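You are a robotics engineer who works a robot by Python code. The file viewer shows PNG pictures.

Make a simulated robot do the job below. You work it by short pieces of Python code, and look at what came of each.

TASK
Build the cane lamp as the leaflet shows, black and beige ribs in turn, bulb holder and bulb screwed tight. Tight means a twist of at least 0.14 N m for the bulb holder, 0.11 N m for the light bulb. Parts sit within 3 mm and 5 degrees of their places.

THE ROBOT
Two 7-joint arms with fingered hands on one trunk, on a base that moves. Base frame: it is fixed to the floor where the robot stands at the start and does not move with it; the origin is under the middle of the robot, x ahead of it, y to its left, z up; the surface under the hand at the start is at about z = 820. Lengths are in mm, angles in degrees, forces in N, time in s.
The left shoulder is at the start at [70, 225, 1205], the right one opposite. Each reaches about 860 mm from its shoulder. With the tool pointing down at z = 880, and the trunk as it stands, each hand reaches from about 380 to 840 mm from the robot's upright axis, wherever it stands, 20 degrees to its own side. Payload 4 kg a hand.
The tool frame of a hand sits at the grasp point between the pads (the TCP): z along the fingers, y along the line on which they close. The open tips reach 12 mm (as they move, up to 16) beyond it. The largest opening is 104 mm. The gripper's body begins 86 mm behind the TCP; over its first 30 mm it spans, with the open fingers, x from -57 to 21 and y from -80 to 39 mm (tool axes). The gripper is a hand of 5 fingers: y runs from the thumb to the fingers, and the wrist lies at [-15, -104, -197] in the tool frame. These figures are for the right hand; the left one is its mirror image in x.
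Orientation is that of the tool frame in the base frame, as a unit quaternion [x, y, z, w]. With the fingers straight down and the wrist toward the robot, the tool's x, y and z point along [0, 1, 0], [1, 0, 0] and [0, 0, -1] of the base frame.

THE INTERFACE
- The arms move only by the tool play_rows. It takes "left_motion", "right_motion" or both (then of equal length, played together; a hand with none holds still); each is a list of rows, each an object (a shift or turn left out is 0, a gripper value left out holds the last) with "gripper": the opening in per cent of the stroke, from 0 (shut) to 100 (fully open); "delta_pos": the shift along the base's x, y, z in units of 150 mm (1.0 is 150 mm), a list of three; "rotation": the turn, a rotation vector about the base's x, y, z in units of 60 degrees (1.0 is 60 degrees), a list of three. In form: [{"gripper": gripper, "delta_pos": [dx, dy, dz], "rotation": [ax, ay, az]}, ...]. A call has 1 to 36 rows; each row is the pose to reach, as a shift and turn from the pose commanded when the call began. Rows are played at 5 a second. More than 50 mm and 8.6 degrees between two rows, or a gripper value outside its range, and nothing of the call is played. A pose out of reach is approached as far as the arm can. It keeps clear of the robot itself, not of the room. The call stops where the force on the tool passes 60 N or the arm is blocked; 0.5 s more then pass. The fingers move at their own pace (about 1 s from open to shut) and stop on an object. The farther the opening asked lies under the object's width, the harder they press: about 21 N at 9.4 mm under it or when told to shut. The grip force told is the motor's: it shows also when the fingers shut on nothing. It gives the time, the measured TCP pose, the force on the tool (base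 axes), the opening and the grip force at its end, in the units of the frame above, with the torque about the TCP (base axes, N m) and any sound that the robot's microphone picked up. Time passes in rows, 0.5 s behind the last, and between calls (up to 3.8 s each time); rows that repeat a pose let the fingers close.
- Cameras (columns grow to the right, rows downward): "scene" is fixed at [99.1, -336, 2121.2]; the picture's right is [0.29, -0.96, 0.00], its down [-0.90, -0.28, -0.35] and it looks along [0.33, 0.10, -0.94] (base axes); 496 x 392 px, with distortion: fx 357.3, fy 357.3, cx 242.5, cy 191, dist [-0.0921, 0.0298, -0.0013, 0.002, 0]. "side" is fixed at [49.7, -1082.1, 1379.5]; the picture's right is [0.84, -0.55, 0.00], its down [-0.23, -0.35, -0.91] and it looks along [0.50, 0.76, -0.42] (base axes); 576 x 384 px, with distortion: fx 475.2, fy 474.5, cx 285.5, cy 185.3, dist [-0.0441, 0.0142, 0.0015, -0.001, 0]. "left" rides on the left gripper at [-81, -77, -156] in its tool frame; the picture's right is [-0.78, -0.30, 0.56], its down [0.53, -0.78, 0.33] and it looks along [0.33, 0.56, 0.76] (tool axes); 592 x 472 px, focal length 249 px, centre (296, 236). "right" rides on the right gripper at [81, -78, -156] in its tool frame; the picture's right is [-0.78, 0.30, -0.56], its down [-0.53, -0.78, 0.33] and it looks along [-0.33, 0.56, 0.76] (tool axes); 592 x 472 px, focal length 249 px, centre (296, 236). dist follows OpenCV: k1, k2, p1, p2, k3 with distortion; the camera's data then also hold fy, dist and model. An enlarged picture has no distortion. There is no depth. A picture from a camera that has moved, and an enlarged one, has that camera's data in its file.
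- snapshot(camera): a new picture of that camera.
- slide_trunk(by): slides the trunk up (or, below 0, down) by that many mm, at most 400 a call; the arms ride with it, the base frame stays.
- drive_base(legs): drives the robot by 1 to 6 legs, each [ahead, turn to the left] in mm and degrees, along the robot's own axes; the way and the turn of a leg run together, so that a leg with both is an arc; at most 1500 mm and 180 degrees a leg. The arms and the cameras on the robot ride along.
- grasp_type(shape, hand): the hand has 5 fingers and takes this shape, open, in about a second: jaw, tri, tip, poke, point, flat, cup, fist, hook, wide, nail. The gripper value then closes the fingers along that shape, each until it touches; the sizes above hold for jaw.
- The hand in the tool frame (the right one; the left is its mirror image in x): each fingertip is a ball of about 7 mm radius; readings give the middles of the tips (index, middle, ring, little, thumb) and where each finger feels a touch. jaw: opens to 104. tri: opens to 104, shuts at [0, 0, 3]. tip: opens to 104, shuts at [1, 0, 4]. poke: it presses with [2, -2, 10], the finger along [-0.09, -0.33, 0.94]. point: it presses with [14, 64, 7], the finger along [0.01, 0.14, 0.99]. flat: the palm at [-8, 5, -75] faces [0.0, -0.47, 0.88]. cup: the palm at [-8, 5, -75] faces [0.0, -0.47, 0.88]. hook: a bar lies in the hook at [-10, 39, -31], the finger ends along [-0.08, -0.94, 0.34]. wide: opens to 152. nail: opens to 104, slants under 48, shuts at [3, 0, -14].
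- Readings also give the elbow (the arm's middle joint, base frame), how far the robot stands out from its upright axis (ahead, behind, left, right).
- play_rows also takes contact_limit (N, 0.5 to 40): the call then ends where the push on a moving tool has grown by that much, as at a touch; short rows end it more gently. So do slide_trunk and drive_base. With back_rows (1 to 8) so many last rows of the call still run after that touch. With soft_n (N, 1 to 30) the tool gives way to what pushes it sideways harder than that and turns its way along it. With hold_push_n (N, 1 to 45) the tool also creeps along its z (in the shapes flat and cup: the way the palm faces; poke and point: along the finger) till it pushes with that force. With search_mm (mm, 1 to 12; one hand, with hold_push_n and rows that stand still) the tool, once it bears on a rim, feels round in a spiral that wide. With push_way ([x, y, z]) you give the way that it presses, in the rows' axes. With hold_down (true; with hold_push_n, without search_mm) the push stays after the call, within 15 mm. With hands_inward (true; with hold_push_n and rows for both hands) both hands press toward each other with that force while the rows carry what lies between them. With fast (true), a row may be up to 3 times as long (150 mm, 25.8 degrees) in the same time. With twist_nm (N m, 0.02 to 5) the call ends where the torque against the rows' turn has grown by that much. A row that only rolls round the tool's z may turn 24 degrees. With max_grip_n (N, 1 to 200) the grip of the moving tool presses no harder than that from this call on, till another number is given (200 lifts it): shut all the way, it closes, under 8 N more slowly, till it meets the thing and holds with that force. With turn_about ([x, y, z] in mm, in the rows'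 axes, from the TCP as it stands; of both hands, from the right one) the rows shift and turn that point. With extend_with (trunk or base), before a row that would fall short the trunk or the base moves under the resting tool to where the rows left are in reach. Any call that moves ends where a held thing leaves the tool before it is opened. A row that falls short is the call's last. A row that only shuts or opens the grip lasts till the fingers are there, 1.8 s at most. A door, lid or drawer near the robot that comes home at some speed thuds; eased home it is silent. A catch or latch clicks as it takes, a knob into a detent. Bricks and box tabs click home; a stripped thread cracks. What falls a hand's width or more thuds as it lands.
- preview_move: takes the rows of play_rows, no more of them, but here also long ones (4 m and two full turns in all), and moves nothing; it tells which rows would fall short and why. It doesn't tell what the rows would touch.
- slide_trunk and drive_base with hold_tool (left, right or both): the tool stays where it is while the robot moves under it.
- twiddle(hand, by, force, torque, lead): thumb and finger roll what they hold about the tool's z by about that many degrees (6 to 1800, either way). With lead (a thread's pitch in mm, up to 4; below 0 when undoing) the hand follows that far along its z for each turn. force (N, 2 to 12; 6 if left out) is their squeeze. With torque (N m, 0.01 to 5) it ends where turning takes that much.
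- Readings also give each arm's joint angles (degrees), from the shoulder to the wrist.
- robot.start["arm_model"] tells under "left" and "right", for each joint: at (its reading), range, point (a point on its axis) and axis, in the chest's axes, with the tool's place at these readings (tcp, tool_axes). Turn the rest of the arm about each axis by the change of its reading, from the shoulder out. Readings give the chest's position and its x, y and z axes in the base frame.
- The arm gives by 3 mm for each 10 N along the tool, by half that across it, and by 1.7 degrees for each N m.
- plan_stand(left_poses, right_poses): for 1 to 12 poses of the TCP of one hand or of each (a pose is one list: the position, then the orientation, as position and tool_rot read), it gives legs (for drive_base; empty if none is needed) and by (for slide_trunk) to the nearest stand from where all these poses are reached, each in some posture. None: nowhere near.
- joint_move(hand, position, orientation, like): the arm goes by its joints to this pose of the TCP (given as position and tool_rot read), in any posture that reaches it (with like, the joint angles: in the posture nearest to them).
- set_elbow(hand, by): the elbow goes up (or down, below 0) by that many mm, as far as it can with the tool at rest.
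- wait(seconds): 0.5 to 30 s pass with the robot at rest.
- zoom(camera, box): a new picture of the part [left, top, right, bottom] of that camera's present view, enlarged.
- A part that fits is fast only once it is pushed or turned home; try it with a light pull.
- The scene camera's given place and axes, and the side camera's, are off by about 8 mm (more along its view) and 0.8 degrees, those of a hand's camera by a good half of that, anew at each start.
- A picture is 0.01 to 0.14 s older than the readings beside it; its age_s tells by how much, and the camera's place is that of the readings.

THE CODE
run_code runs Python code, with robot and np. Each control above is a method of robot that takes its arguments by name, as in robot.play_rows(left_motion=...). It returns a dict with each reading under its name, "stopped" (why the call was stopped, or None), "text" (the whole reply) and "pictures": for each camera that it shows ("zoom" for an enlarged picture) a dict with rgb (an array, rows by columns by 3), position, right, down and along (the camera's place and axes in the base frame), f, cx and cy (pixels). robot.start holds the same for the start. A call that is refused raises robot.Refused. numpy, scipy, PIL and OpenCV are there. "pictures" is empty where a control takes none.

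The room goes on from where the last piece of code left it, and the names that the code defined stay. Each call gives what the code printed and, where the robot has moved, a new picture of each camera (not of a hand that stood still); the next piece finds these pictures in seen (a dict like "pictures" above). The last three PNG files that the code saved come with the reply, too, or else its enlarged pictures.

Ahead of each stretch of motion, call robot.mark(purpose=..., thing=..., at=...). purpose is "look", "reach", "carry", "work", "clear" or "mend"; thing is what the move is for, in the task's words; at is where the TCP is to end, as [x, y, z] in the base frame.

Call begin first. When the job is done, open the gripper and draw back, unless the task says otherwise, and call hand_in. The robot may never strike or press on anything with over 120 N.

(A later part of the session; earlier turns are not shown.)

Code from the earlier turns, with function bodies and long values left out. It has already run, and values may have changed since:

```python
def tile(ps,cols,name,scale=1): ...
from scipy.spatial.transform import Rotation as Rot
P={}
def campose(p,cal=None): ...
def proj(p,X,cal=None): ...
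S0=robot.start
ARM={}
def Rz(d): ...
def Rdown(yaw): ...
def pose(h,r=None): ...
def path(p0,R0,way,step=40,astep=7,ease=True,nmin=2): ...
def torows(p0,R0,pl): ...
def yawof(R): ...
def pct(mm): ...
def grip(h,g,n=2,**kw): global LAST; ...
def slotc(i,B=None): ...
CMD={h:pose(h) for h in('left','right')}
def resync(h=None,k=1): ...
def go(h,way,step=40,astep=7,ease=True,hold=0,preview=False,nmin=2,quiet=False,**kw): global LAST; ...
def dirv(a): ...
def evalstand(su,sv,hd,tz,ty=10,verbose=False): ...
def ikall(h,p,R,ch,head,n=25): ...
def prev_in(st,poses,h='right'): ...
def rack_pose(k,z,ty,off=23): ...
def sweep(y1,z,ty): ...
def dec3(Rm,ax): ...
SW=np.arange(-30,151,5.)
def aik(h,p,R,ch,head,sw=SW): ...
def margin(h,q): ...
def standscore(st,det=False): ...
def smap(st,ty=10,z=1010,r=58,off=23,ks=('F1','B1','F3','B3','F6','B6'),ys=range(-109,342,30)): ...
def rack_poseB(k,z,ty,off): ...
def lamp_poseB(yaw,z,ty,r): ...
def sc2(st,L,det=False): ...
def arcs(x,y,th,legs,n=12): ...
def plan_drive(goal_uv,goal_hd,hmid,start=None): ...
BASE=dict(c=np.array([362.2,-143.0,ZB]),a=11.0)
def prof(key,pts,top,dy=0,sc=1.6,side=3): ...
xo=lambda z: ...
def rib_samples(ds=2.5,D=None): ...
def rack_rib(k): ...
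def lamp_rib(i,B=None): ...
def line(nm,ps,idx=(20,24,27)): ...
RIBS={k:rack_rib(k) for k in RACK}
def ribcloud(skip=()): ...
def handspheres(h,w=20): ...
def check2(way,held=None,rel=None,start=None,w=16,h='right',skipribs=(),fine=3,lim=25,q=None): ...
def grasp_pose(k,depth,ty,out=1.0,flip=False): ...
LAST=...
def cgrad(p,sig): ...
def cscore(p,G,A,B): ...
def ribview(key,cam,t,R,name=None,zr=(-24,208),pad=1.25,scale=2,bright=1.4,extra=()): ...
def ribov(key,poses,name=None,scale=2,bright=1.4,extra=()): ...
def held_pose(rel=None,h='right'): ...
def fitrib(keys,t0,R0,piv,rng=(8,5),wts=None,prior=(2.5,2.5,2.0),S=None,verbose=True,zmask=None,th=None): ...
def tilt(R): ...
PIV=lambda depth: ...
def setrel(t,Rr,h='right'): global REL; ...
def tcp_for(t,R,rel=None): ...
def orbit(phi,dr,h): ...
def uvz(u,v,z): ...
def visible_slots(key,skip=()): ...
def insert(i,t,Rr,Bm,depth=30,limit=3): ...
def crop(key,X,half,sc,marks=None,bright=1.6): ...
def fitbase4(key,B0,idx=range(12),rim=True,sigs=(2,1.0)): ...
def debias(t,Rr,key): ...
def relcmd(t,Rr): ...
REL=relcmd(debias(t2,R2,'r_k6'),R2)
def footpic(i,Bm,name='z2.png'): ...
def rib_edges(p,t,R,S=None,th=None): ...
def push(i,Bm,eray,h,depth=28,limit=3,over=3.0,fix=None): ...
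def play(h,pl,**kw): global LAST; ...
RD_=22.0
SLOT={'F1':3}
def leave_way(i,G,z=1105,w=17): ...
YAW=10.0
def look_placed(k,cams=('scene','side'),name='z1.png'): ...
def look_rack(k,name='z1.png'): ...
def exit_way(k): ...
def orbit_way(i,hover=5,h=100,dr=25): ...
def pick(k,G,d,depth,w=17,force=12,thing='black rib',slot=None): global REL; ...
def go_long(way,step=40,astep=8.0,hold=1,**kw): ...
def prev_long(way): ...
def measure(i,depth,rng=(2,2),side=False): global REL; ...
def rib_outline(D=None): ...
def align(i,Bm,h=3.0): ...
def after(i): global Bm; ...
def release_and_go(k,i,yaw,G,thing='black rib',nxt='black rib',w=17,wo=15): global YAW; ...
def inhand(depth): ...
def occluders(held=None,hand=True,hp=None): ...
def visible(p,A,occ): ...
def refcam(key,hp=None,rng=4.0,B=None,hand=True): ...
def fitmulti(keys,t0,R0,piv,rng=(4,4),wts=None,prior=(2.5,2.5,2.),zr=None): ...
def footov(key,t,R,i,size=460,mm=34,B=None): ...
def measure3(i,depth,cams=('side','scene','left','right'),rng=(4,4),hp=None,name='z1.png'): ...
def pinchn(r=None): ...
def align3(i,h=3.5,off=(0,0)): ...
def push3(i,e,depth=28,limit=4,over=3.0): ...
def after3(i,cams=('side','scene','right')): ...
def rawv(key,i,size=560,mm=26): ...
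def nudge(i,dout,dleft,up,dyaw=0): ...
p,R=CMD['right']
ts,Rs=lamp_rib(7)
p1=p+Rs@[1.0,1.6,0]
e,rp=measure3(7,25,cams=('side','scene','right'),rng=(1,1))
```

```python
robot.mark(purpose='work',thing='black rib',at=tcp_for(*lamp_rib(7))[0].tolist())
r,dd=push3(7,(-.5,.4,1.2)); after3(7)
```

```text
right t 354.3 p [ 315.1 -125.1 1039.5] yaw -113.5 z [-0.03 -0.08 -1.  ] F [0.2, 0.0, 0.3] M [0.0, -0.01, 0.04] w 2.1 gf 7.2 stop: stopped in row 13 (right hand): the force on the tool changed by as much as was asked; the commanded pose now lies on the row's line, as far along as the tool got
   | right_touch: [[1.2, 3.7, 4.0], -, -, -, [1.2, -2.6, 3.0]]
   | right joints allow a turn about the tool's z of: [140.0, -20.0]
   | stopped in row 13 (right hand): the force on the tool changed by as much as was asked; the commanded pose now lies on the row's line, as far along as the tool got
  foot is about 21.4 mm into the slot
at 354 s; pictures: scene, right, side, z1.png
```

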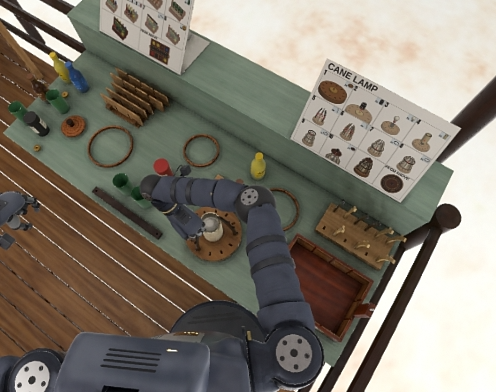

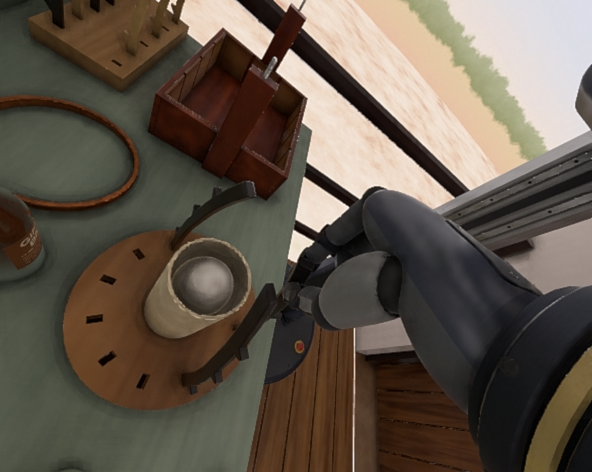

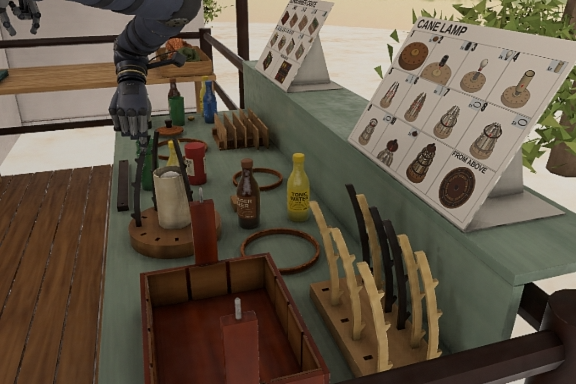

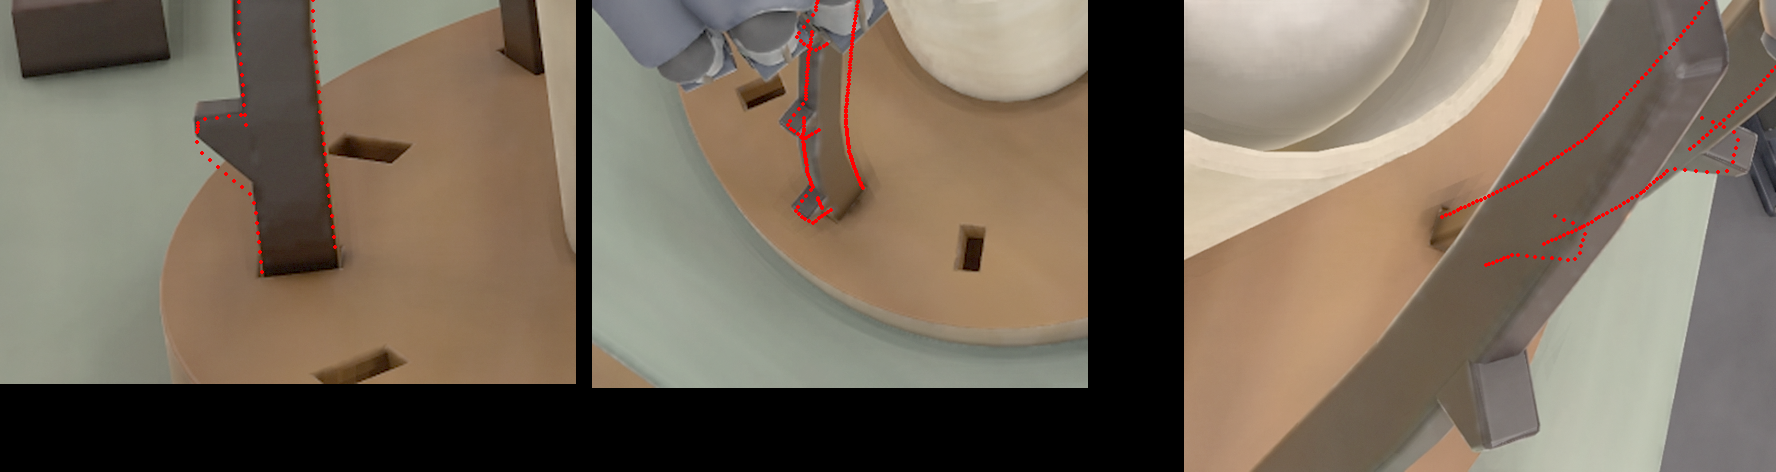

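```python
def orbit_way(i,hover=5,h=135,dr=28):
    phi=BASE['a']-30*i
    if phi<-125 and i!=5: phi+=360
    if phi>-45:
        L=[(uvz(545,205,975),Rz(-28))]+[orbit(a,dr,h) for a in np.linspace(-38,phi-8,max(2,int(np.ceil((phi+30)/30))+1))] if phi>-5 else [(uvz(545,205,970),Rz(-22)),orbit(phi-14,dr,h-20)]
    elif phi>-90: L=[(uvz(545,215,950),Rz(-35)),orbit(phi,dr+4,90)]
    else: L=[(uvz(545,215,975),Rz(-35))]+[orbit(a,dr+4,h) for a in np.linspace(-72,phi+7,max(2,int(np.ceil((-65-phi)/30))+1))]
    return L+[orbit(phi,6,72),orbit(phi,0,RD_+hover+14),orbit(phi,0,RD_+hover)]
def relof(k,G): t,R=RIBS[k]; return ((t-G[0])@G[1],G[1].T@R)
def prevposes(pl,h='right'):
    if len(pl)>36: pl=[pl[int(i)] for i in np.linspace(0,len(pl)-1,36).round()]
    r=robot.preview_move(**{h+'_motion':torows(*CMD[h],pl)}); s=r['text'].split('\n')[0]; print('  preview:',s[:400]); return r
def dry(k,G,i,yaw,icur):
    global YAW
    YAW=yaw+((yawof(CMD['right'][1])-yaw+180)%360-180); w1=leave_way(icur,G); rel=relof(k,G)
    w2=[(G[0],G[1],None),(G[0]+[0,0,32],G[1],None)]; w3=[tcp_for(*w,rel=rel) for w in exit_way(k)+orbit_way(i,6)]+[tcp_for(*lamp_rib(i),rel=rel)]
    q=check2(w1+w2[:1],lim=15,skipribs=(k,)); q=check2(w3,k,rel,start=w2[1][:2],q=q)
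    return prevposes(path(*CMD['right'],w1+w2+w3,49,8.4))
RIBS['F5']=lamp_rib(7); SLOT['F5']=7
import textwrap
def leave_way(i,G,z=1105,w=17):
    p,R=CMD['right']; o=dirv(BASE['a']-30*i); top=np.r_[(p+6*o)[:2],1078]; pre=np.r_[(G[0]-G[1][:,2]*(1076-G[0][2]))[:2],1076]
    y0=YAW; y1=(yawof(G[1])+60)%360-60; n=max(2,int(np.ceil(abs(y1-y0)/60))); way=[(top,R,pct(w))]
    D0=Rdown(y0).T@R; D1=Rdown(y1).T@G[1]
    for f in np.arange(1,n+1)/(n+1):
        D=D0@Rot.from_rotvec(f*Rot.from_matrix(D0.T@D1).as_rotvec()).as_matrix(); g=min(1,max(0,(f-.1)/.85))
        way.append((np.r_[(top+g*(pre-top))[:2],z],Rdown(y0+f*(y1-y0))@D,pct(w)))
    return way+[(pre,G[1],pct(w))]
for nm,G_ in (('flip',grasp_pose('B1',18,0,out=1.0,flip=True)),('normal',grasp_pose('B1',25,0,out=1.0)),('normal10',grasp_pose('B1',25,10,out=1.0))):
    print(nm,G_[0],yawof(G_[1]),G_[1][:,2]); r=dry('B1',G_,5,251,7)
```

```text
flip [ 539.93 -539.45 1039.7 ] -106.40518853247804 [ 0.  0. -1.]
  ik 645 [ -62.   97.   38.  104.   65. -101. -168.] [((6.6, 'mpip', '42/42'), 'hand-ribs')]
  ik 402 [113. -19. 143. 112. -86. -75. 168.] [((7.3, 'rpip', '74/74'), 'hand-ribs'), ((16.0, '', '74/74'), 'rib-ltube'), ((20.3, '', '40/74'), 'rib-ribs')]
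  preview: right hand would fall short: row 8, 9, 10, 11, 12, 13, 14, 15, 16, 17, 18 (row 8: joint 7 at its end (1 is at the shoulder); short by 45.0 mm and 1.0 degrees; another posture of the arm reaches the last pose; with extend_with the robot looks for a place from which the rows are in reach)
normal [ 543.29 -540.44 1032.7 ] 73.59481146752196 [ 0.  0. -1.]
  ik 0 [ 26.  73. -41.  71. 118. -56. -75.] [((7.0, 'ttip', '1/81'), 'hand-ribs')]
  ik 6 [  79.   14. -107.  106.   66. -111.  168.] [((13.7, 'imid', '74/74'), 'hand-ribs'), ((16.0, '', '74/74'), 'rib-ltube'), ((20.2, '', '40/74'), 'rib-ribs')]
  preview: every row is in reach
normal10 [ 543.84 -540.6  1032.6 ] 73.59481146752196 [-0.17  0.05 -0.98]
  ik 0 [ 34.  67. -43.  59. 116. -71. -74.] [((7.0, 'ttip', '1/81'), 'hand-ribs')]
  ik 38 [  74.   18. -104.  112.   54. -111.  168.] [((16.0, '', '74/74'), 'rib-ltube'), ((17.3, 'idip', '74/74'), 'hand-ribs'), ((20.2, '', '40/74'), 'rib-ribs')]
  preview: right hand would fall short: row 33, 34, 35 (row 33: joint 6, 7 at its end (1 is at the shoulder); short by 4.0 mm and 3.0 degrees; another posture of the arm reaches the last pose; with extend_with the robot looks for a place from which the rows are in reach)
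at 354 s; pictures: scene, side
```

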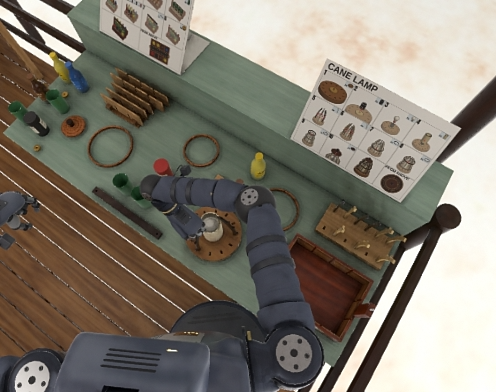

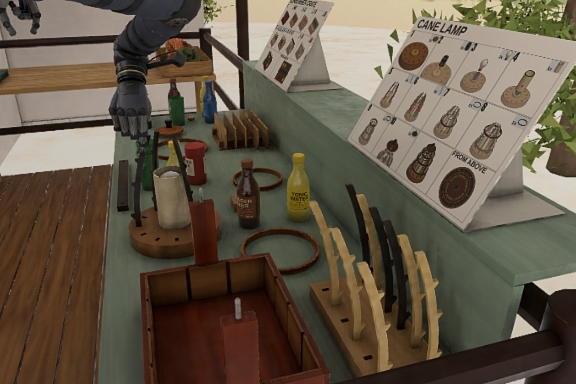

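```python
chs=np.array(LAST['chest position']); hd=23.6; print(ARM['right']['rng'].T, SW)
def bestq(p,R,ch=None,hd_=None,h='right'):
    o=aik(h,p,R,chs if ch is None else ch,hd if hd_ is None else hd_)
    if o is None: return None
    m=margin(h,o[0]); j=np.nanargmax(m); return round(float(m[j]),1),int(SW[j]),o[0][j].round(),SW[m>0][[0,-1]] if (m>0).any() else None
for i,depth in((5,25),(6,54),(4,54),(8,54)):
  for ty in(-10,-5,0,5,10):
    rel=relof('B1',grasp_pose('B1',depth,ty,out=1.0))
    print(i,ty,[bestq(*tcp_for(lamp_rib(i)[0]+[0,0,dz],lamp_rib(i)[1],rel=rel)) for dz in(0,72)])
print('flip rack',bestq(*grasp_pose('B1',18,0,flip=True)))
```

```text
[[ -66.  -23. -147.    2. -164. -115. -172.]
 [ 170.  147.  147.  144.  164.  115.  172.]] [-30. -25. -20. -15. -10.  -5.   0.   5.  10.  15.  20.  25.  30.  35.  40.  45.  50.  55.  60.  65.  70.  75.  80.  85.  90.  95. 100. 105. 110. 115. 120.
 125. 130. 135. 140. 145. 150.]
5 -10 [(11.4, 105, array([  84.,    8., -116.,   96.,   78., -102.,  161.]), array([ 90., 145.])), (13.0, 135, array([ 110.,   -1., -133.,  102.,  103.,  -84.,  159.]), array([100., 150.]))]
5 -5 [(7.3, 100, array([  81.,   11., -113.,  100.,   71., -105.,  165.]), array([ 90., 150.])), (8.3, 145, array([ 117.,   -6., -139.,  106.,  105.,  -74.,  164.]), array([ 95., 150.]))]
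5 0 [(4.0, 95, array([  77.,   13., -110.,  103.,   64., -108.,  168.]), array([-20., 105.])), (2.4, 100, array([  88.,   14., -108.,  109.,   75., -110.,  170.]), array([ 95., 150.]))]
5 5 [(3.1, -15, array([   3.,  -17.,  -30.,  107.,  -56., -112.,   81.]), array([-20.,  90.])), (-0.8, 95, array([  84.,   15., -105.,  113.,   68., -113.,  173.]), None)]
5 10 [(6.6, -15, array([   1.,  -16.,  -31.,  110.,  -55., -108.,   85.]), array([-25., 145.])), (-1.1, -20, array([   3.,  -24.,  -30.,  116.,  -65., -112.,   72.]), None)]
6 -10 [(0.9, 145, array([  99.,  -13., -146.,   81.,  125.,  -74.,  170.]), array([145., 145.])), (2.5, 150, array([ 111.,  -13., -144.,   88.,  132.,  -75.,  168.]), array([145., 150.]))]
6 -5 [(-3.0, 150, array([ 102.,  -16., -149.,   84.,  125.,  -69.,  175.]), None), (-0.9, 95, array([  81.,    8., -104.,   91.,   90., -111., -173.]), None)]
6 0 [(2.1, 110, array([  84.,    1., -121.,   87.,   91.,  -95., -170.]), array([ 90., 130.])), (4.0, 100, array([  85.,    7., -109.,   94.,   91., -107., -168.]), array([ 95., 125.]))]
6 5 [(7.9, 115, array([  86.,   -1., -126.,   90.,   91.,  -92., -164.]), array([ 85., 145.])), (9.1, 105, array([  88.,    5., -113.,   97.,   91., -104., -163.]), array([ 95., 145.]))]
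6 10 [(13.8, 120, array([  89.,   -4., -130.,   92.,   92.,  -88., -158.]), array([ 85., 145.])), (14.2, 115, array([  94.,    1., -121.,   99.,   94.,  -97., -158.]), array([ 95., 150.]))]
4 -10 [(21.6, 110, array([  85.,   13., -125.,  107.,   58.,  -93.,  143.]), array([-25., 140.])), (21.1, 115, array([  96.,   14., -123.,  114.,   68.,  -94.,  143.]), array([-20., 150.]))]
4 -5 [(21.7, 110, array([  85.,   15., -125.,  110.,   53.,  -92.,  148.]), array([-25., 140.])), (22.8, 115, array([  97.,   16., -124.,  118.,   64.,  -92.,  148.]), array([-20., 150.]))]
4 0 [(21.4, 105, array([  81.,   20., -122.,  113.,   46.,  -94.,  149.]), array([-25., 140.])), (20.6, 110, array([  93.,   20., -121.,  121.,   56.,  -94.,  150.]), array([-20., 150.]))]
4 5 [(20.0, 100, array([  77.,   24., -119.,  116.,   38.,  -95.,  150.]), array([-30., 135.])), (18.4, 105, array([  89.,   24., -118.,  124.,   49.,  -97.,  151.]), array([-25., 145.]))]
4 10 [(21.6, 0, array([ -3.,   2., -31., 119., -33., -93.,  68.]), array([-30., 125.])), (16.8, 105, array([  89.,   26., -120.,  127.,   44.,  -95.,  155.]), array([-25., 130.]))]
8 -10 [(23.3, 100, array([  76.,    5., -108.,   60.,  117.,  -91., -149.]), array([ 55., 140.])), (25.0, 110, array([  88.,    7., -114.,   69.,  129.,  -90., -146.]), array([ 65., 145.]))]
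8 -5 [(24.4, 105, array([  78.,    2., -113.,   60.,  118.,  -91., -146.]), array([ 60., 140.])), (25.4, 115, array([  91.,    3., -119.,   68.,  130.,  -90., -144.]), array([ 70., 145.]))]
8 0 [(22.4, 105, array([  78.,   -0., -113.,   58.,  116.,  -93., -142.]), array([ 60., 140.])), (23.3, 115, array([  90.,    1., -119.,   67.,  128.,  -92., -140.]), array([ 75., 145.]))]
8 5 [(20.1, 105, array([  78.,   -3., -114.,   57.,  114.,  -95., -138.]), array([ 65., 140.])), (21.0, 115, array([  90.,   -2., -119.,   65.,  126.,  -94., -136.]), array([ 75., 150.]))]
8 10 [(17.5, 105, array([  77.,   -5., -114.,   54.,  112.,  -97., -135.]), array([ 70., 140.])), (18.4, 115, array([  89.,   -4., -119.,   64.,  124.,  -97., -133.]), array([ 80., 150.]))]
flip rack (18.0, 110, array([  81.,   57., -110.,   77.,   74.,  -95.,  154.]), array([-30., 135.]))
at 354 s; pictures: none, as the robot has not moved
```

```python
G=grasp_pose('B1',25,-9,out=1.0); r=dry('B1',G,5,251,7)
def camat(p,R,h='right'):
    p0,R0=pose(h,S0); q=P['0'+h]; D=R@R0.T; o=dict(q); o['position']=p+D@(q['position']-p0)
    for k in('right','down','along'): o[k]=D@q[k]
    return o
def vis_slot(i,rel,h=4):
    ts,Rs=lamp_rib(i); p,R=tcp_for(ts+[0,0,RD_+h],Rs,rel=rel); c=camat(p,R); A=np.array([ts+Rs@[a,b,0] for a in np.linspace(-7,7,8) for b in np.linspace(-4,4,5)])
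    return visible(c,A,occluders(hand=False)).mean()
for i in(5,1,11):
    print(i,[(ty,round(float(vis_slot(i,relof('B1',grasp_pose('B1',25,ty)))),2)) for ty in(-12,-9,-6,-3,0,3,6,9,12)])
for c in('side','scene'):
    print(c,[(i,round(float(visible(P['0'+c],np.array([slotc(i)+lamp_rib(i)[1]@[a,b,0] for a in np.linspace(-7,7,8) for b in np.linspace(-4,4,5)]),occluders(hand=False)).mean()),2)) for i in range(12)])
```

```text
ik 0 [ 22.  79. -45.  81. 120. -42. -77.] [((5.4, 'tprox', '81/81'), 'hand-ribs')]
  ik 0 [  93.    6. -122.   99.   86.  -96.  163.] [((9.8, 'ipip', '74/74'), 'hand-ribs'), ((16.0, '', '74/74'), 'rib-ltube'), ((20.2, '', '40/74'), 'rib-ribs')]
  preview: every row is in reach
5 [(-12, 0.9), (-9, 0.8), (-6, 0.33), (-3, 0.0), (0, 0.0), (3, 0.0), (6, 0.6), (9, 1.0), (12, 1.0)]
1 [(-12, 0.9), (-9, 0.8), (-6, 0.33), (-3, 0.0), (0, 0.0), (3, 0.0), (6, 0.6), (9, 1.0), (12, 1.0)]
11 [(-12, 0.9), (-9, 1.0), (-6, 1.0), (-3, 1.0), (0, 1.0), (3, 1.0), (6, 1.0), (9, 1.0), (12, 1.0)]
side [(0, 0.0), (1, 0.0), (2, 0.0), (3, 0.0), (4, 1.0), (5, 1.0), (6, 1.0), (7, 0.85), (8, 0.68), (9, 0.35), (10, 0.0), (11, 0.0)]
scene [(0, 1.0), (1, 1.0), (2, 0.85), (3, 0.33), (4, 1.0), (5, 1.0), (6, 1.0), (7, 0.3), (8, 1.0), (9, 0.3), (10, 0.5), (11, 0.88)]
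at 354 s; pictures: scene, side
```

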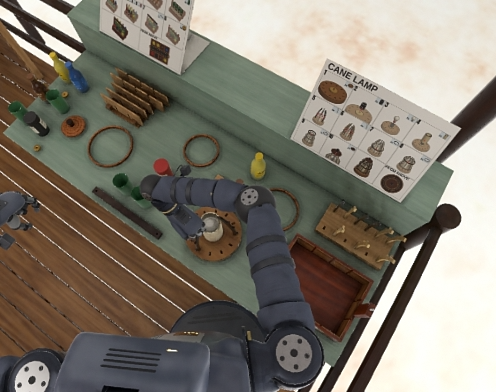

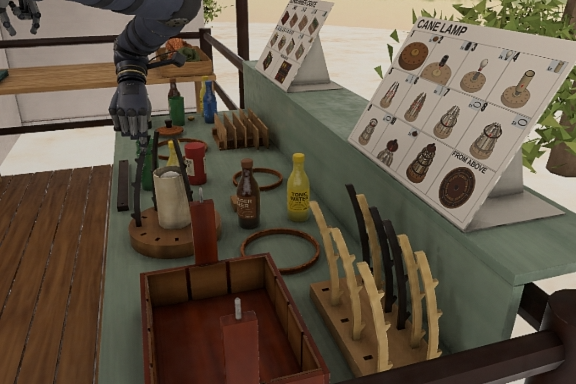

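```python
G=grasp_pose('B1',24,-10,out=1.0)
r=release_and_go('F5',7,251,G,w=16)
look_placed('F5',name='z2.png'); d=look_rack('B1')
```

```text
ik 0 [ 26.  86. -48.  88. 121. -41. -73.] [((6.5, 'ttip', '1/78'), 'hand-ribs')]
  preview: every row is in reach
right t 355.8 p [ 315.  -125.2 1039.7] yaw -113.5 z [-0.03 -0.08 -1.  ] F [0.4, 0.9, -0.7] M [-0.01, 0.01, -0.01] w 14.0 gf 0.1 stop: None
   | right_mean force: [-0.01, 0.16, -0.15]
   | right joints allow a turn about the tool's z of: [140.0, -20.0]
right t 361.3 p [ 534.6 -536.7 1075.5] yaw 73.5 z [ 0.17 -0.05 -0.98] F [-0.1, 0.2, 0.0] M [0.02, 0.01, 0.03] w 14.7 gf 0.1 stop: None
   | right joints allow a turn about the tool's z of: [20.0, -140.0]
[69.5, 86.8, -95.2, 88.1, 126.1, -37.3, -76.1]
F5 foot off [0.3 0.2 0.4] lean [ -0.69   0.48 160.77] 0.45
  B1 pinch place off (out,left,up) [-1.  -0.9 -0.1] 0.36
at 361 s; pictures: scene, right, side, z2.png, z1.png
```

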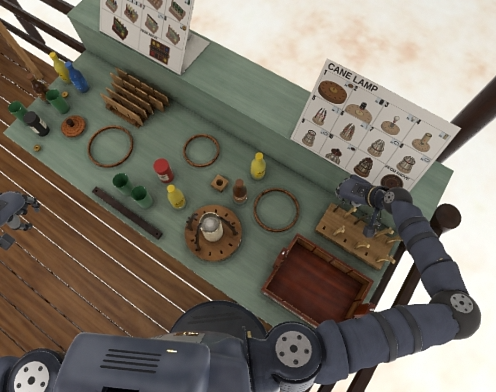

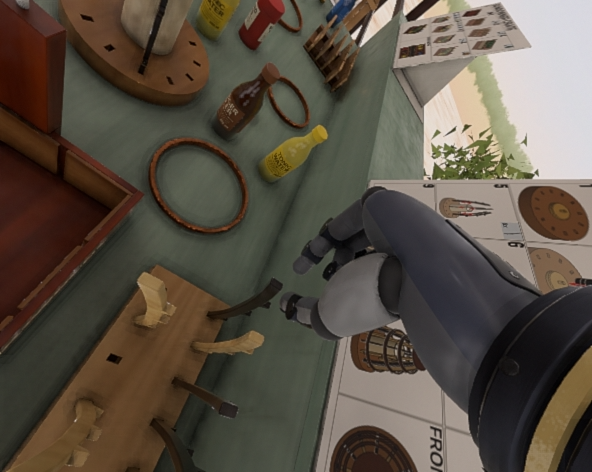

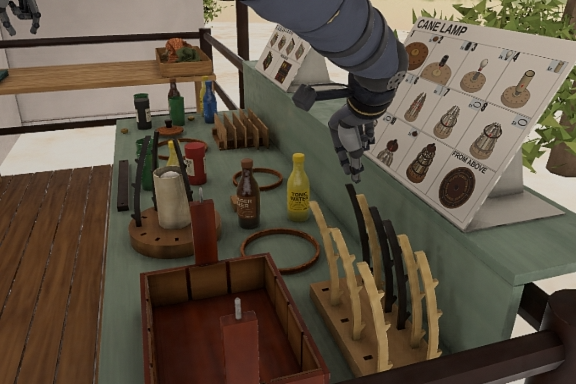

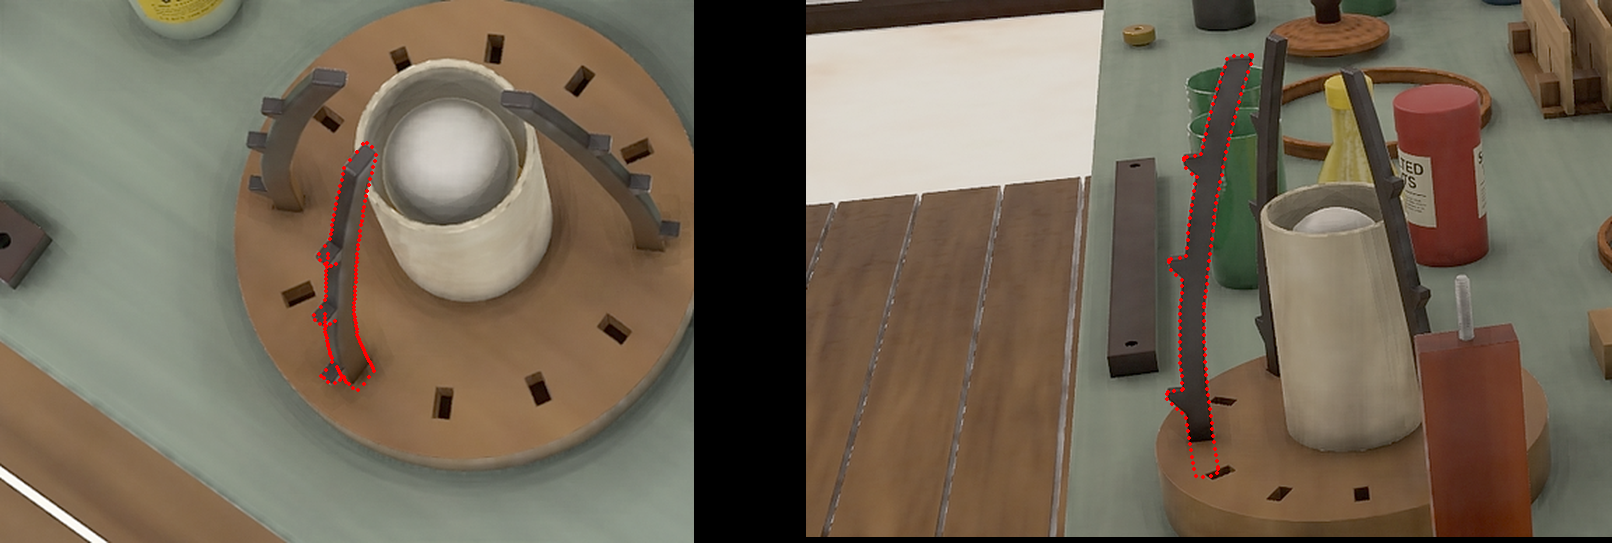

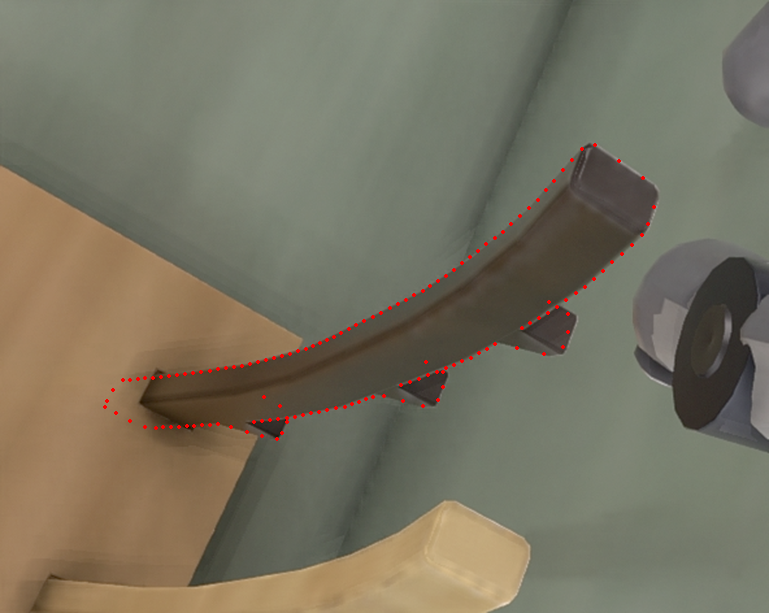

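```python
def pick(k,G,d,depth,w=16,force=9,thing='black rib',slot=None,lim=10):
    global REL
    R_=RIBS[k][1]; off=R_@np.array([d[0],d[1],0])+(CMD['right'][0]-pose('right')[0])*[1,1,0]; g=G[0]+off
    robot.mark(purpose='reach',thing=thing,at=g.tolist())
    way=[(g-G[1][:,2]*min(depth+8,(CMD['right'][0]-g)[2]-8),G[1],pct(w)),(g,G[1],pct(w))]
    go('right',way,step=22,quiet=True); r=grip('right',0,2,max_grip_n=force); resync('right',.3); pinchn()
    p,R=CMD['right']; REL=((RIBS[k][0]+off-p)@R,R.T@R_)
    if slot is not None: robot.mark(purpose='carry',thing=thing,at=tcp_for(*lamp_rib(slot))[0].tolist())
    r=go('right',[(p+[0,0,32],R)],step=5,ease=False,contact_limit=lim); pinchn()
    if not r['stopped']: inhand(depth)
    return r
r=pick('B1',G,d,24,slot=5)
way=[tcp_for(*w) for w in exit_way('B1')+orbit_way(5,5)]
q=check2(way,'B1',REL); print(prev_long(way))
```

```text
right t 364.1 p [ 540.6 -543.2 1033. ] yaw 73.6 z [ 0.17 -0.05 -0.98] F [0.1, 1.2, -0.7] M [0.01, -0.02, -0.02] w 0.0 gf 9.1 stop: None
   | right_mean force: [0.22, 0.11, 0.2]
   | right_touch: [[1.9, 3.8, 5.0], -, -, -, [1.3, -3.5, 3.6]]
   | right joints allow a turn about the tool's z of: [20.0, -130.0]
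  tips [1.8 8.6 5. ] [ 0.4 -9.3  3.3] normal [0.08 0.99 0.09]
right t 366.0 p [ 541.7 -542.3 1065.9] yaw 73.6 z [ 0.17 -0.05 -0.98] F [0.5, -0.2, -0.3] M [0.01, 0.01, -0.01] w 0.0 gf 8.9 stop: None
   | right_touch: [[2.3, 4.2, 5.0], -, -, -, [1.1, -3.6, 2.9]]
   | right joints allow a turn about the tool's z of: [20.0, -130.0]
  tips [2.8 7.5 4.7] [ 0.  -9.   2.8] normal [0.17 0.98 0.11]
  fit [-5.03  1.58  8.3  -0.21 -0.24 -1.03] [np.float64(0.393), np.float64(0.384), np.float64(0.384)]
  in hand: lean [-1.83 -4.81 -8.16] 0.39
  foot in the tool frame [  1.79 -10.91 191.44]
  ik 0 [  99.   -0. -127.   93.  100.  -97.  165.] [((14.7, 'tIP', '74/74'), 'hand-ribs'), ((20.3, '', '43/74'), 'rib-ribs'), ((22.3, '', '74/74'), 'rib-ltube')]
  preview: every row is in reach
True
at 366 s; pictures: scene, right, side, z1.png
```

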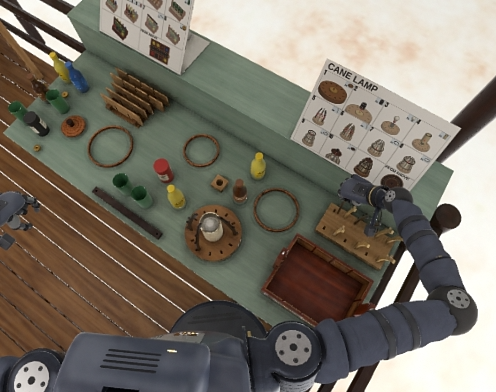

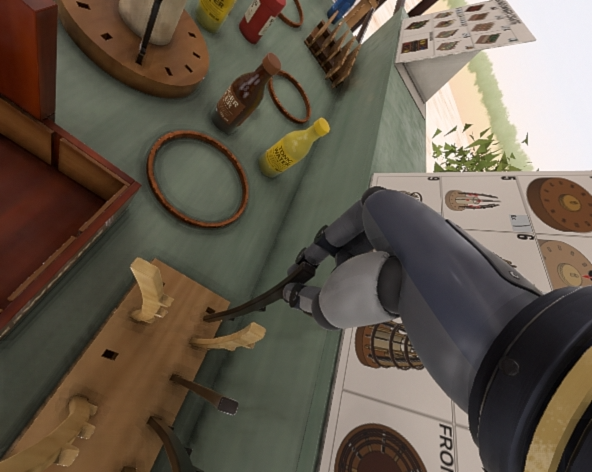

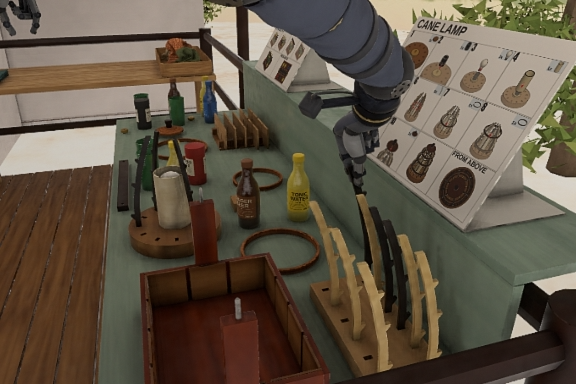

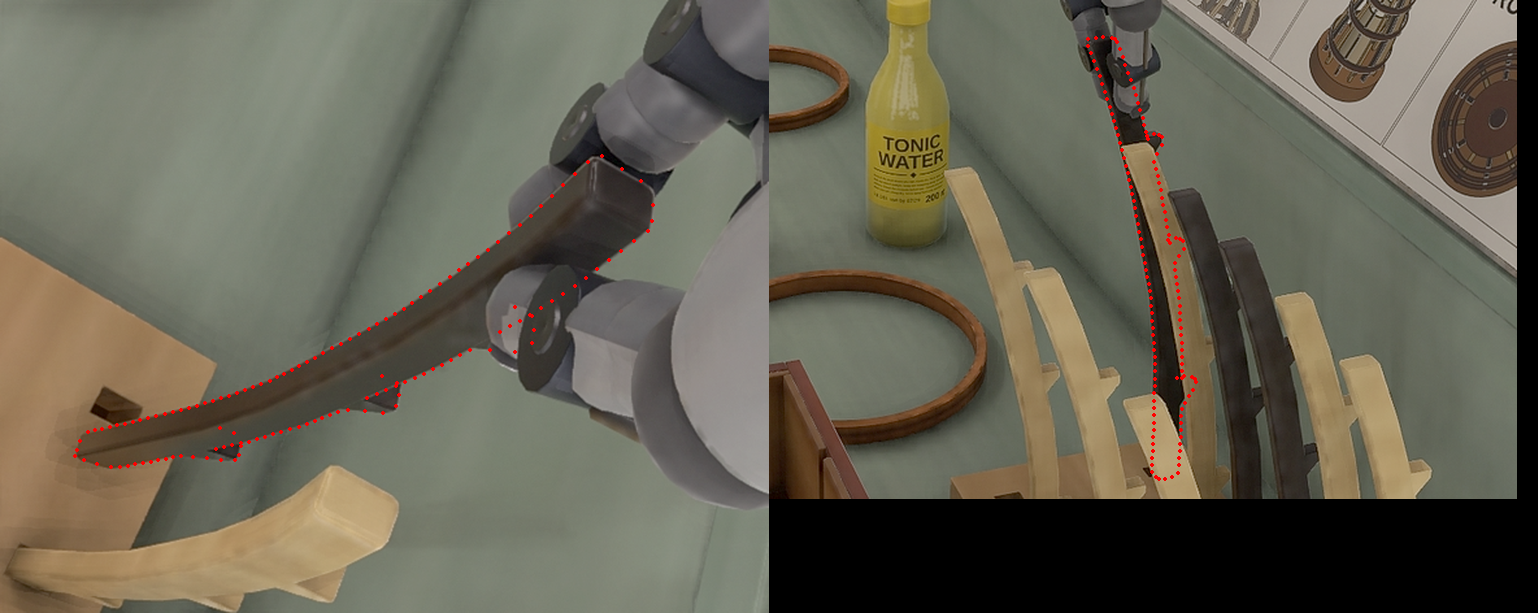

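```python
r=go_long(way); print(r['right_joint angles']); pinchn()
e,rp=measure3(5,24,cams=('side','scene','right'),rng=(4,4))
```

```text
right t 371.7 p [ 329.4 -172.4 1067.2] yaw -57.0 z [-0.11 -0.18 -0.98] F [0.3, 0.5, -0.4] M [0.01, -0.03, 0.0] w 0.0 gf 9.1 stop: None
   | right_touch: [[0.6, 3.5, 3.7], -, -, -, [1.6, -4.0, 4.9]]
   | right joints allow a turn about the tool's z of: [10.0, -130.0]
[91.8, 1.6, -122.9, 90.8, 92.8, -100.4, 165.3]
  tips [0.6 7.3 3.8] [ 1.1 -9.5  2.8] normal [-0.03  1.    0.06]
   side shift [ 0.11 -0.36] 0.49 127
   scene shift [-0.03  0.02] 0.44 105
   right shift [ 1.85 -0.05] 0.54 31
  fit [ 2.18  0.98 -6.78 -2.65 -1.6   1.32] [0.412, 0.408, 0.408]
  foot (out,left,up) [-7.64  3.89  4.61] lean [  -1.43    2.06 -145.54] az wanted -139.0
at 372 s; pictures: scene, right, side, z1.png
```

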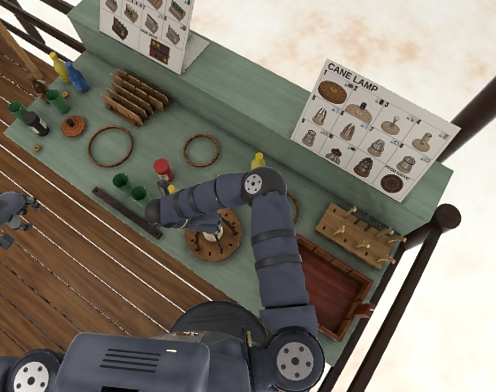

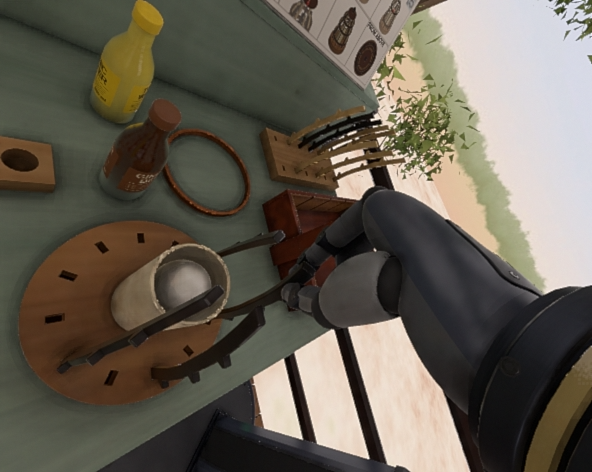

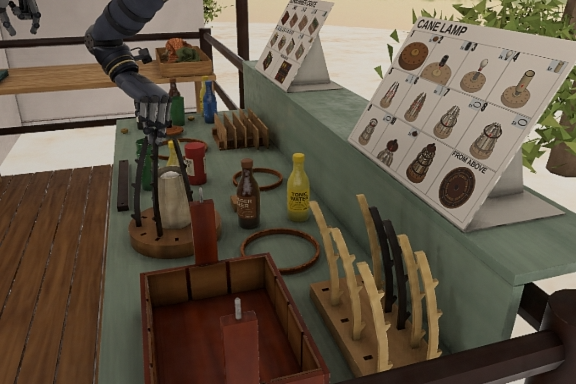

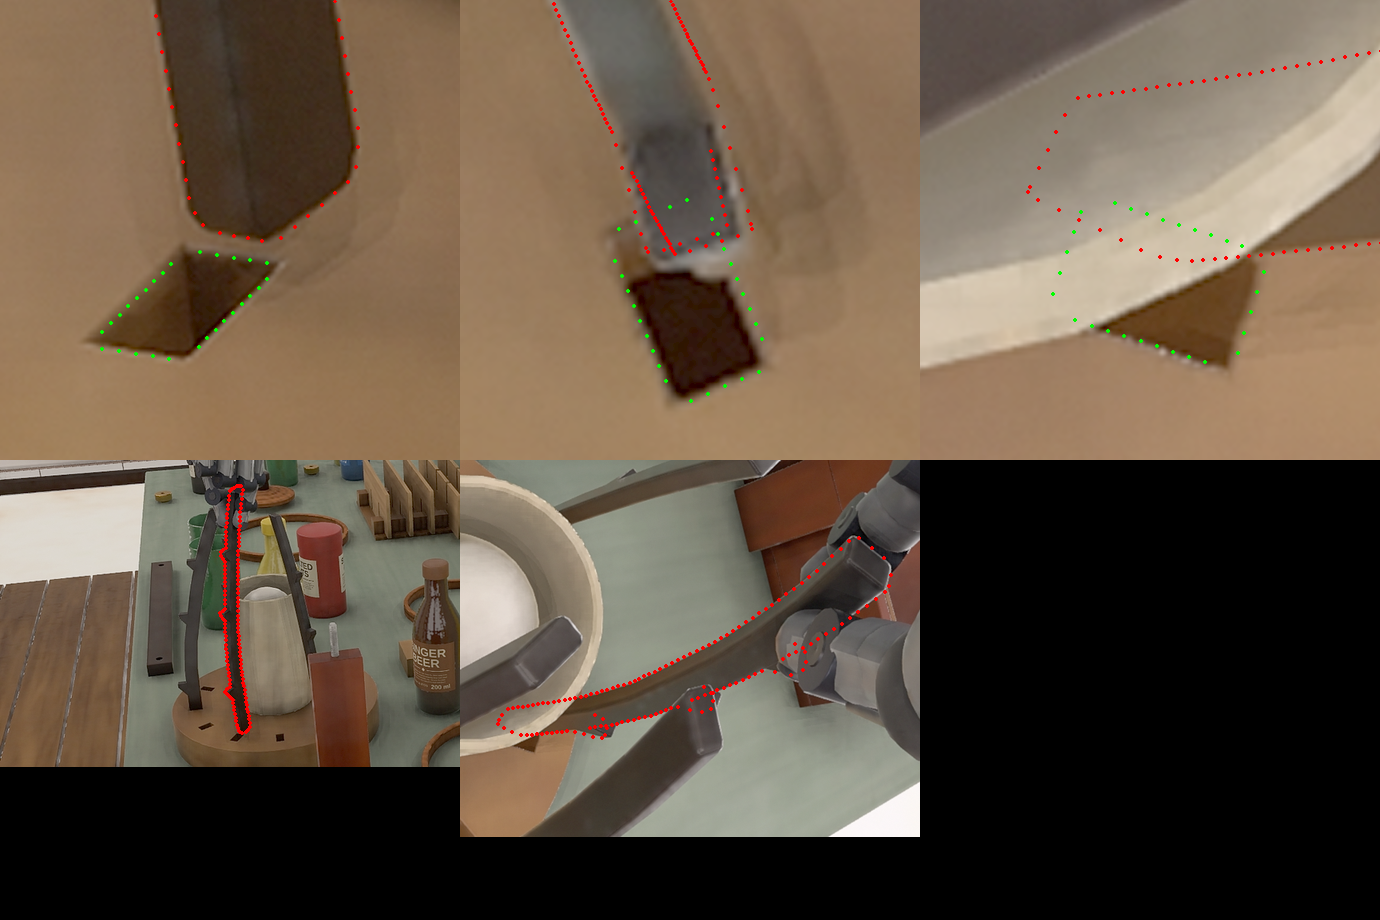

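```python
r=align3(5,3.0); pinchn(); print(r['right_joint angles'])
e,rp=measure3(5,24,cams=('side','scene','right'),rng=(2,2))
def fine_view(i,keys=('fside','fscene','fright'),name='z1.png'): tile([footov(k,*rp,i,size=520,mm=26) for k in keys]+[rawv(k,i,520) for k in keys],len(keys),name)
fine_view(5)
```

```text
right t 373.0 p [ 327.  -173.4 1066.2] yaw -50.2 z [-0.14 -0.18 -0.97] F [0.8, -0.4, 0.1] M [0.01, -0.02, -0.01] w 0.0 gf 8.2 stop: None
   | right_touch: [[1.0, 3.4, 4.4], -, -, -, [1.1, -3.4, 3.9]]
   | right joints allow a turn about the tool's z of: [20.0, -130.0]
  tips [0.6 7.3 3.8] [ 1.1 -9.5  2.8] normal [-0.03  1.    0.06]
[92.3, 2.6, -123.1, 93.9, 90.0, -98.8, 160.5]
   side shift [ 0.11 -0.36] 0.49 130
   scene shift [-0.1   0.03] 0.42 95
   right shift [2.16 0.65] 0.49 16
  fit [ 0.63 -0.49  0.3   0.97  0.16  0.18] [0.391, 0.391, 0.391]
  foot (out,left,up) [3.16 1.46 4.97] lean [   0.75    0.6  -138.58] az wanted -139.0
at 373 s; pictures: scene, right, side, z1.png
```

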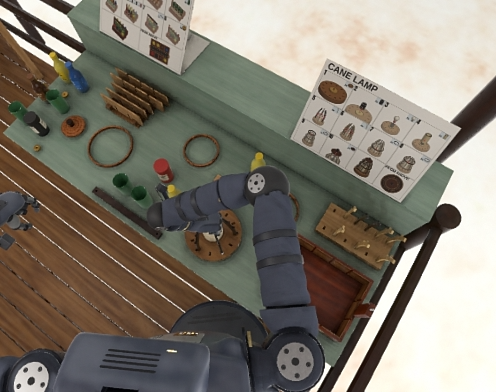

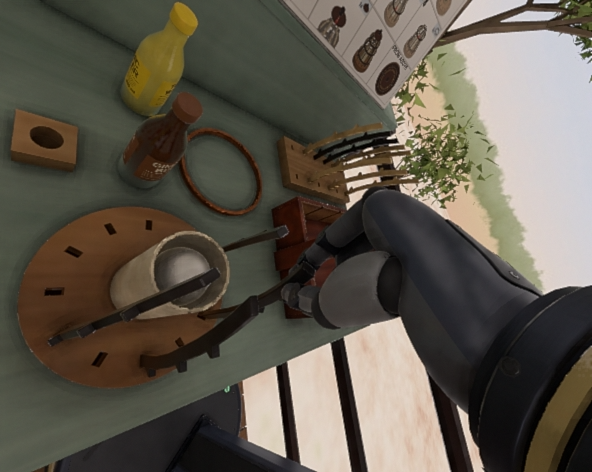

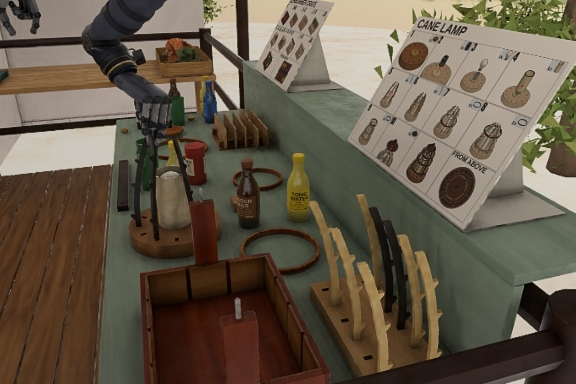

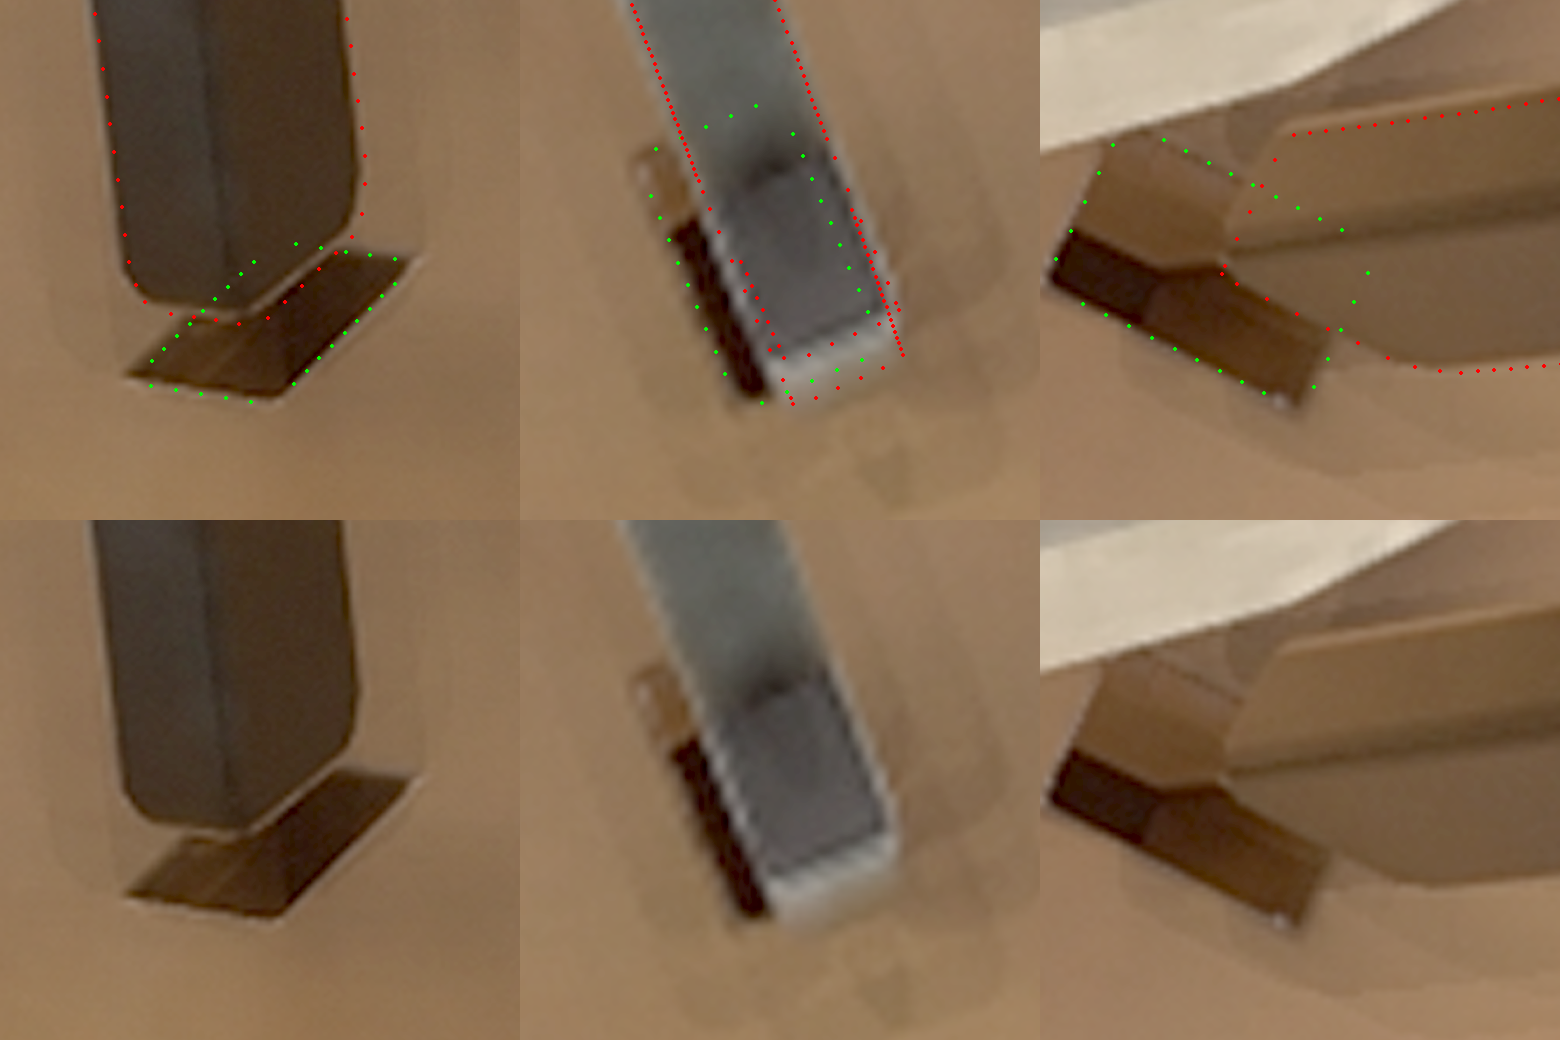

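```python
def shift(i,e,h=1.8):
    p,R=CMD['right']; ts,Rs=lamp_rib(i); p1=p+Rs@[-e[0],-e[1],h-e[2]]
    return play('right',[(p+(p1-p)*[.8,.8,.6],R,None),(p1,R,None),(p1,R,None)])
r=shift(5,(3.2,1.3,5.1))
e,rp=measure3(5,24,cams=('side','scene','right'),rng=(1,1)); fine_view(5)
```

```text
right t 373.7 p [ 328.5 -169.3 1061.8] yaw -50.4 z [-0.14 -0.18 -0.97] F [0.1, 0.8, 0.2] M [0.02, 0.0, -0.01] w 0.0 gf 8.6 stop: None
   | right_touch: [[0.6, 3.6, 3.9], -, -, -, [1.0, -4.1, 4.0]]
   | right joints allow a turn about the tool's z of: [20.0, -130.0]
   side shift [ 0.12 -0.36] 0.48 133
   scene shift [-0.09  0.02] 0.42 95
   right shift [ 1.07 -0.76] 0.53 21
  fit [-0.1  -0.21 -0.26 -0.37  0.8   0.88] [0.445, 0.445, 0.445]
  foot (out,left,up) [ 0.06 -0.56  1.66] lean [   1.06    0.48 -138.99] az wanted -139.0
at 374 s; pictures: scene, right, side, z1.png
```

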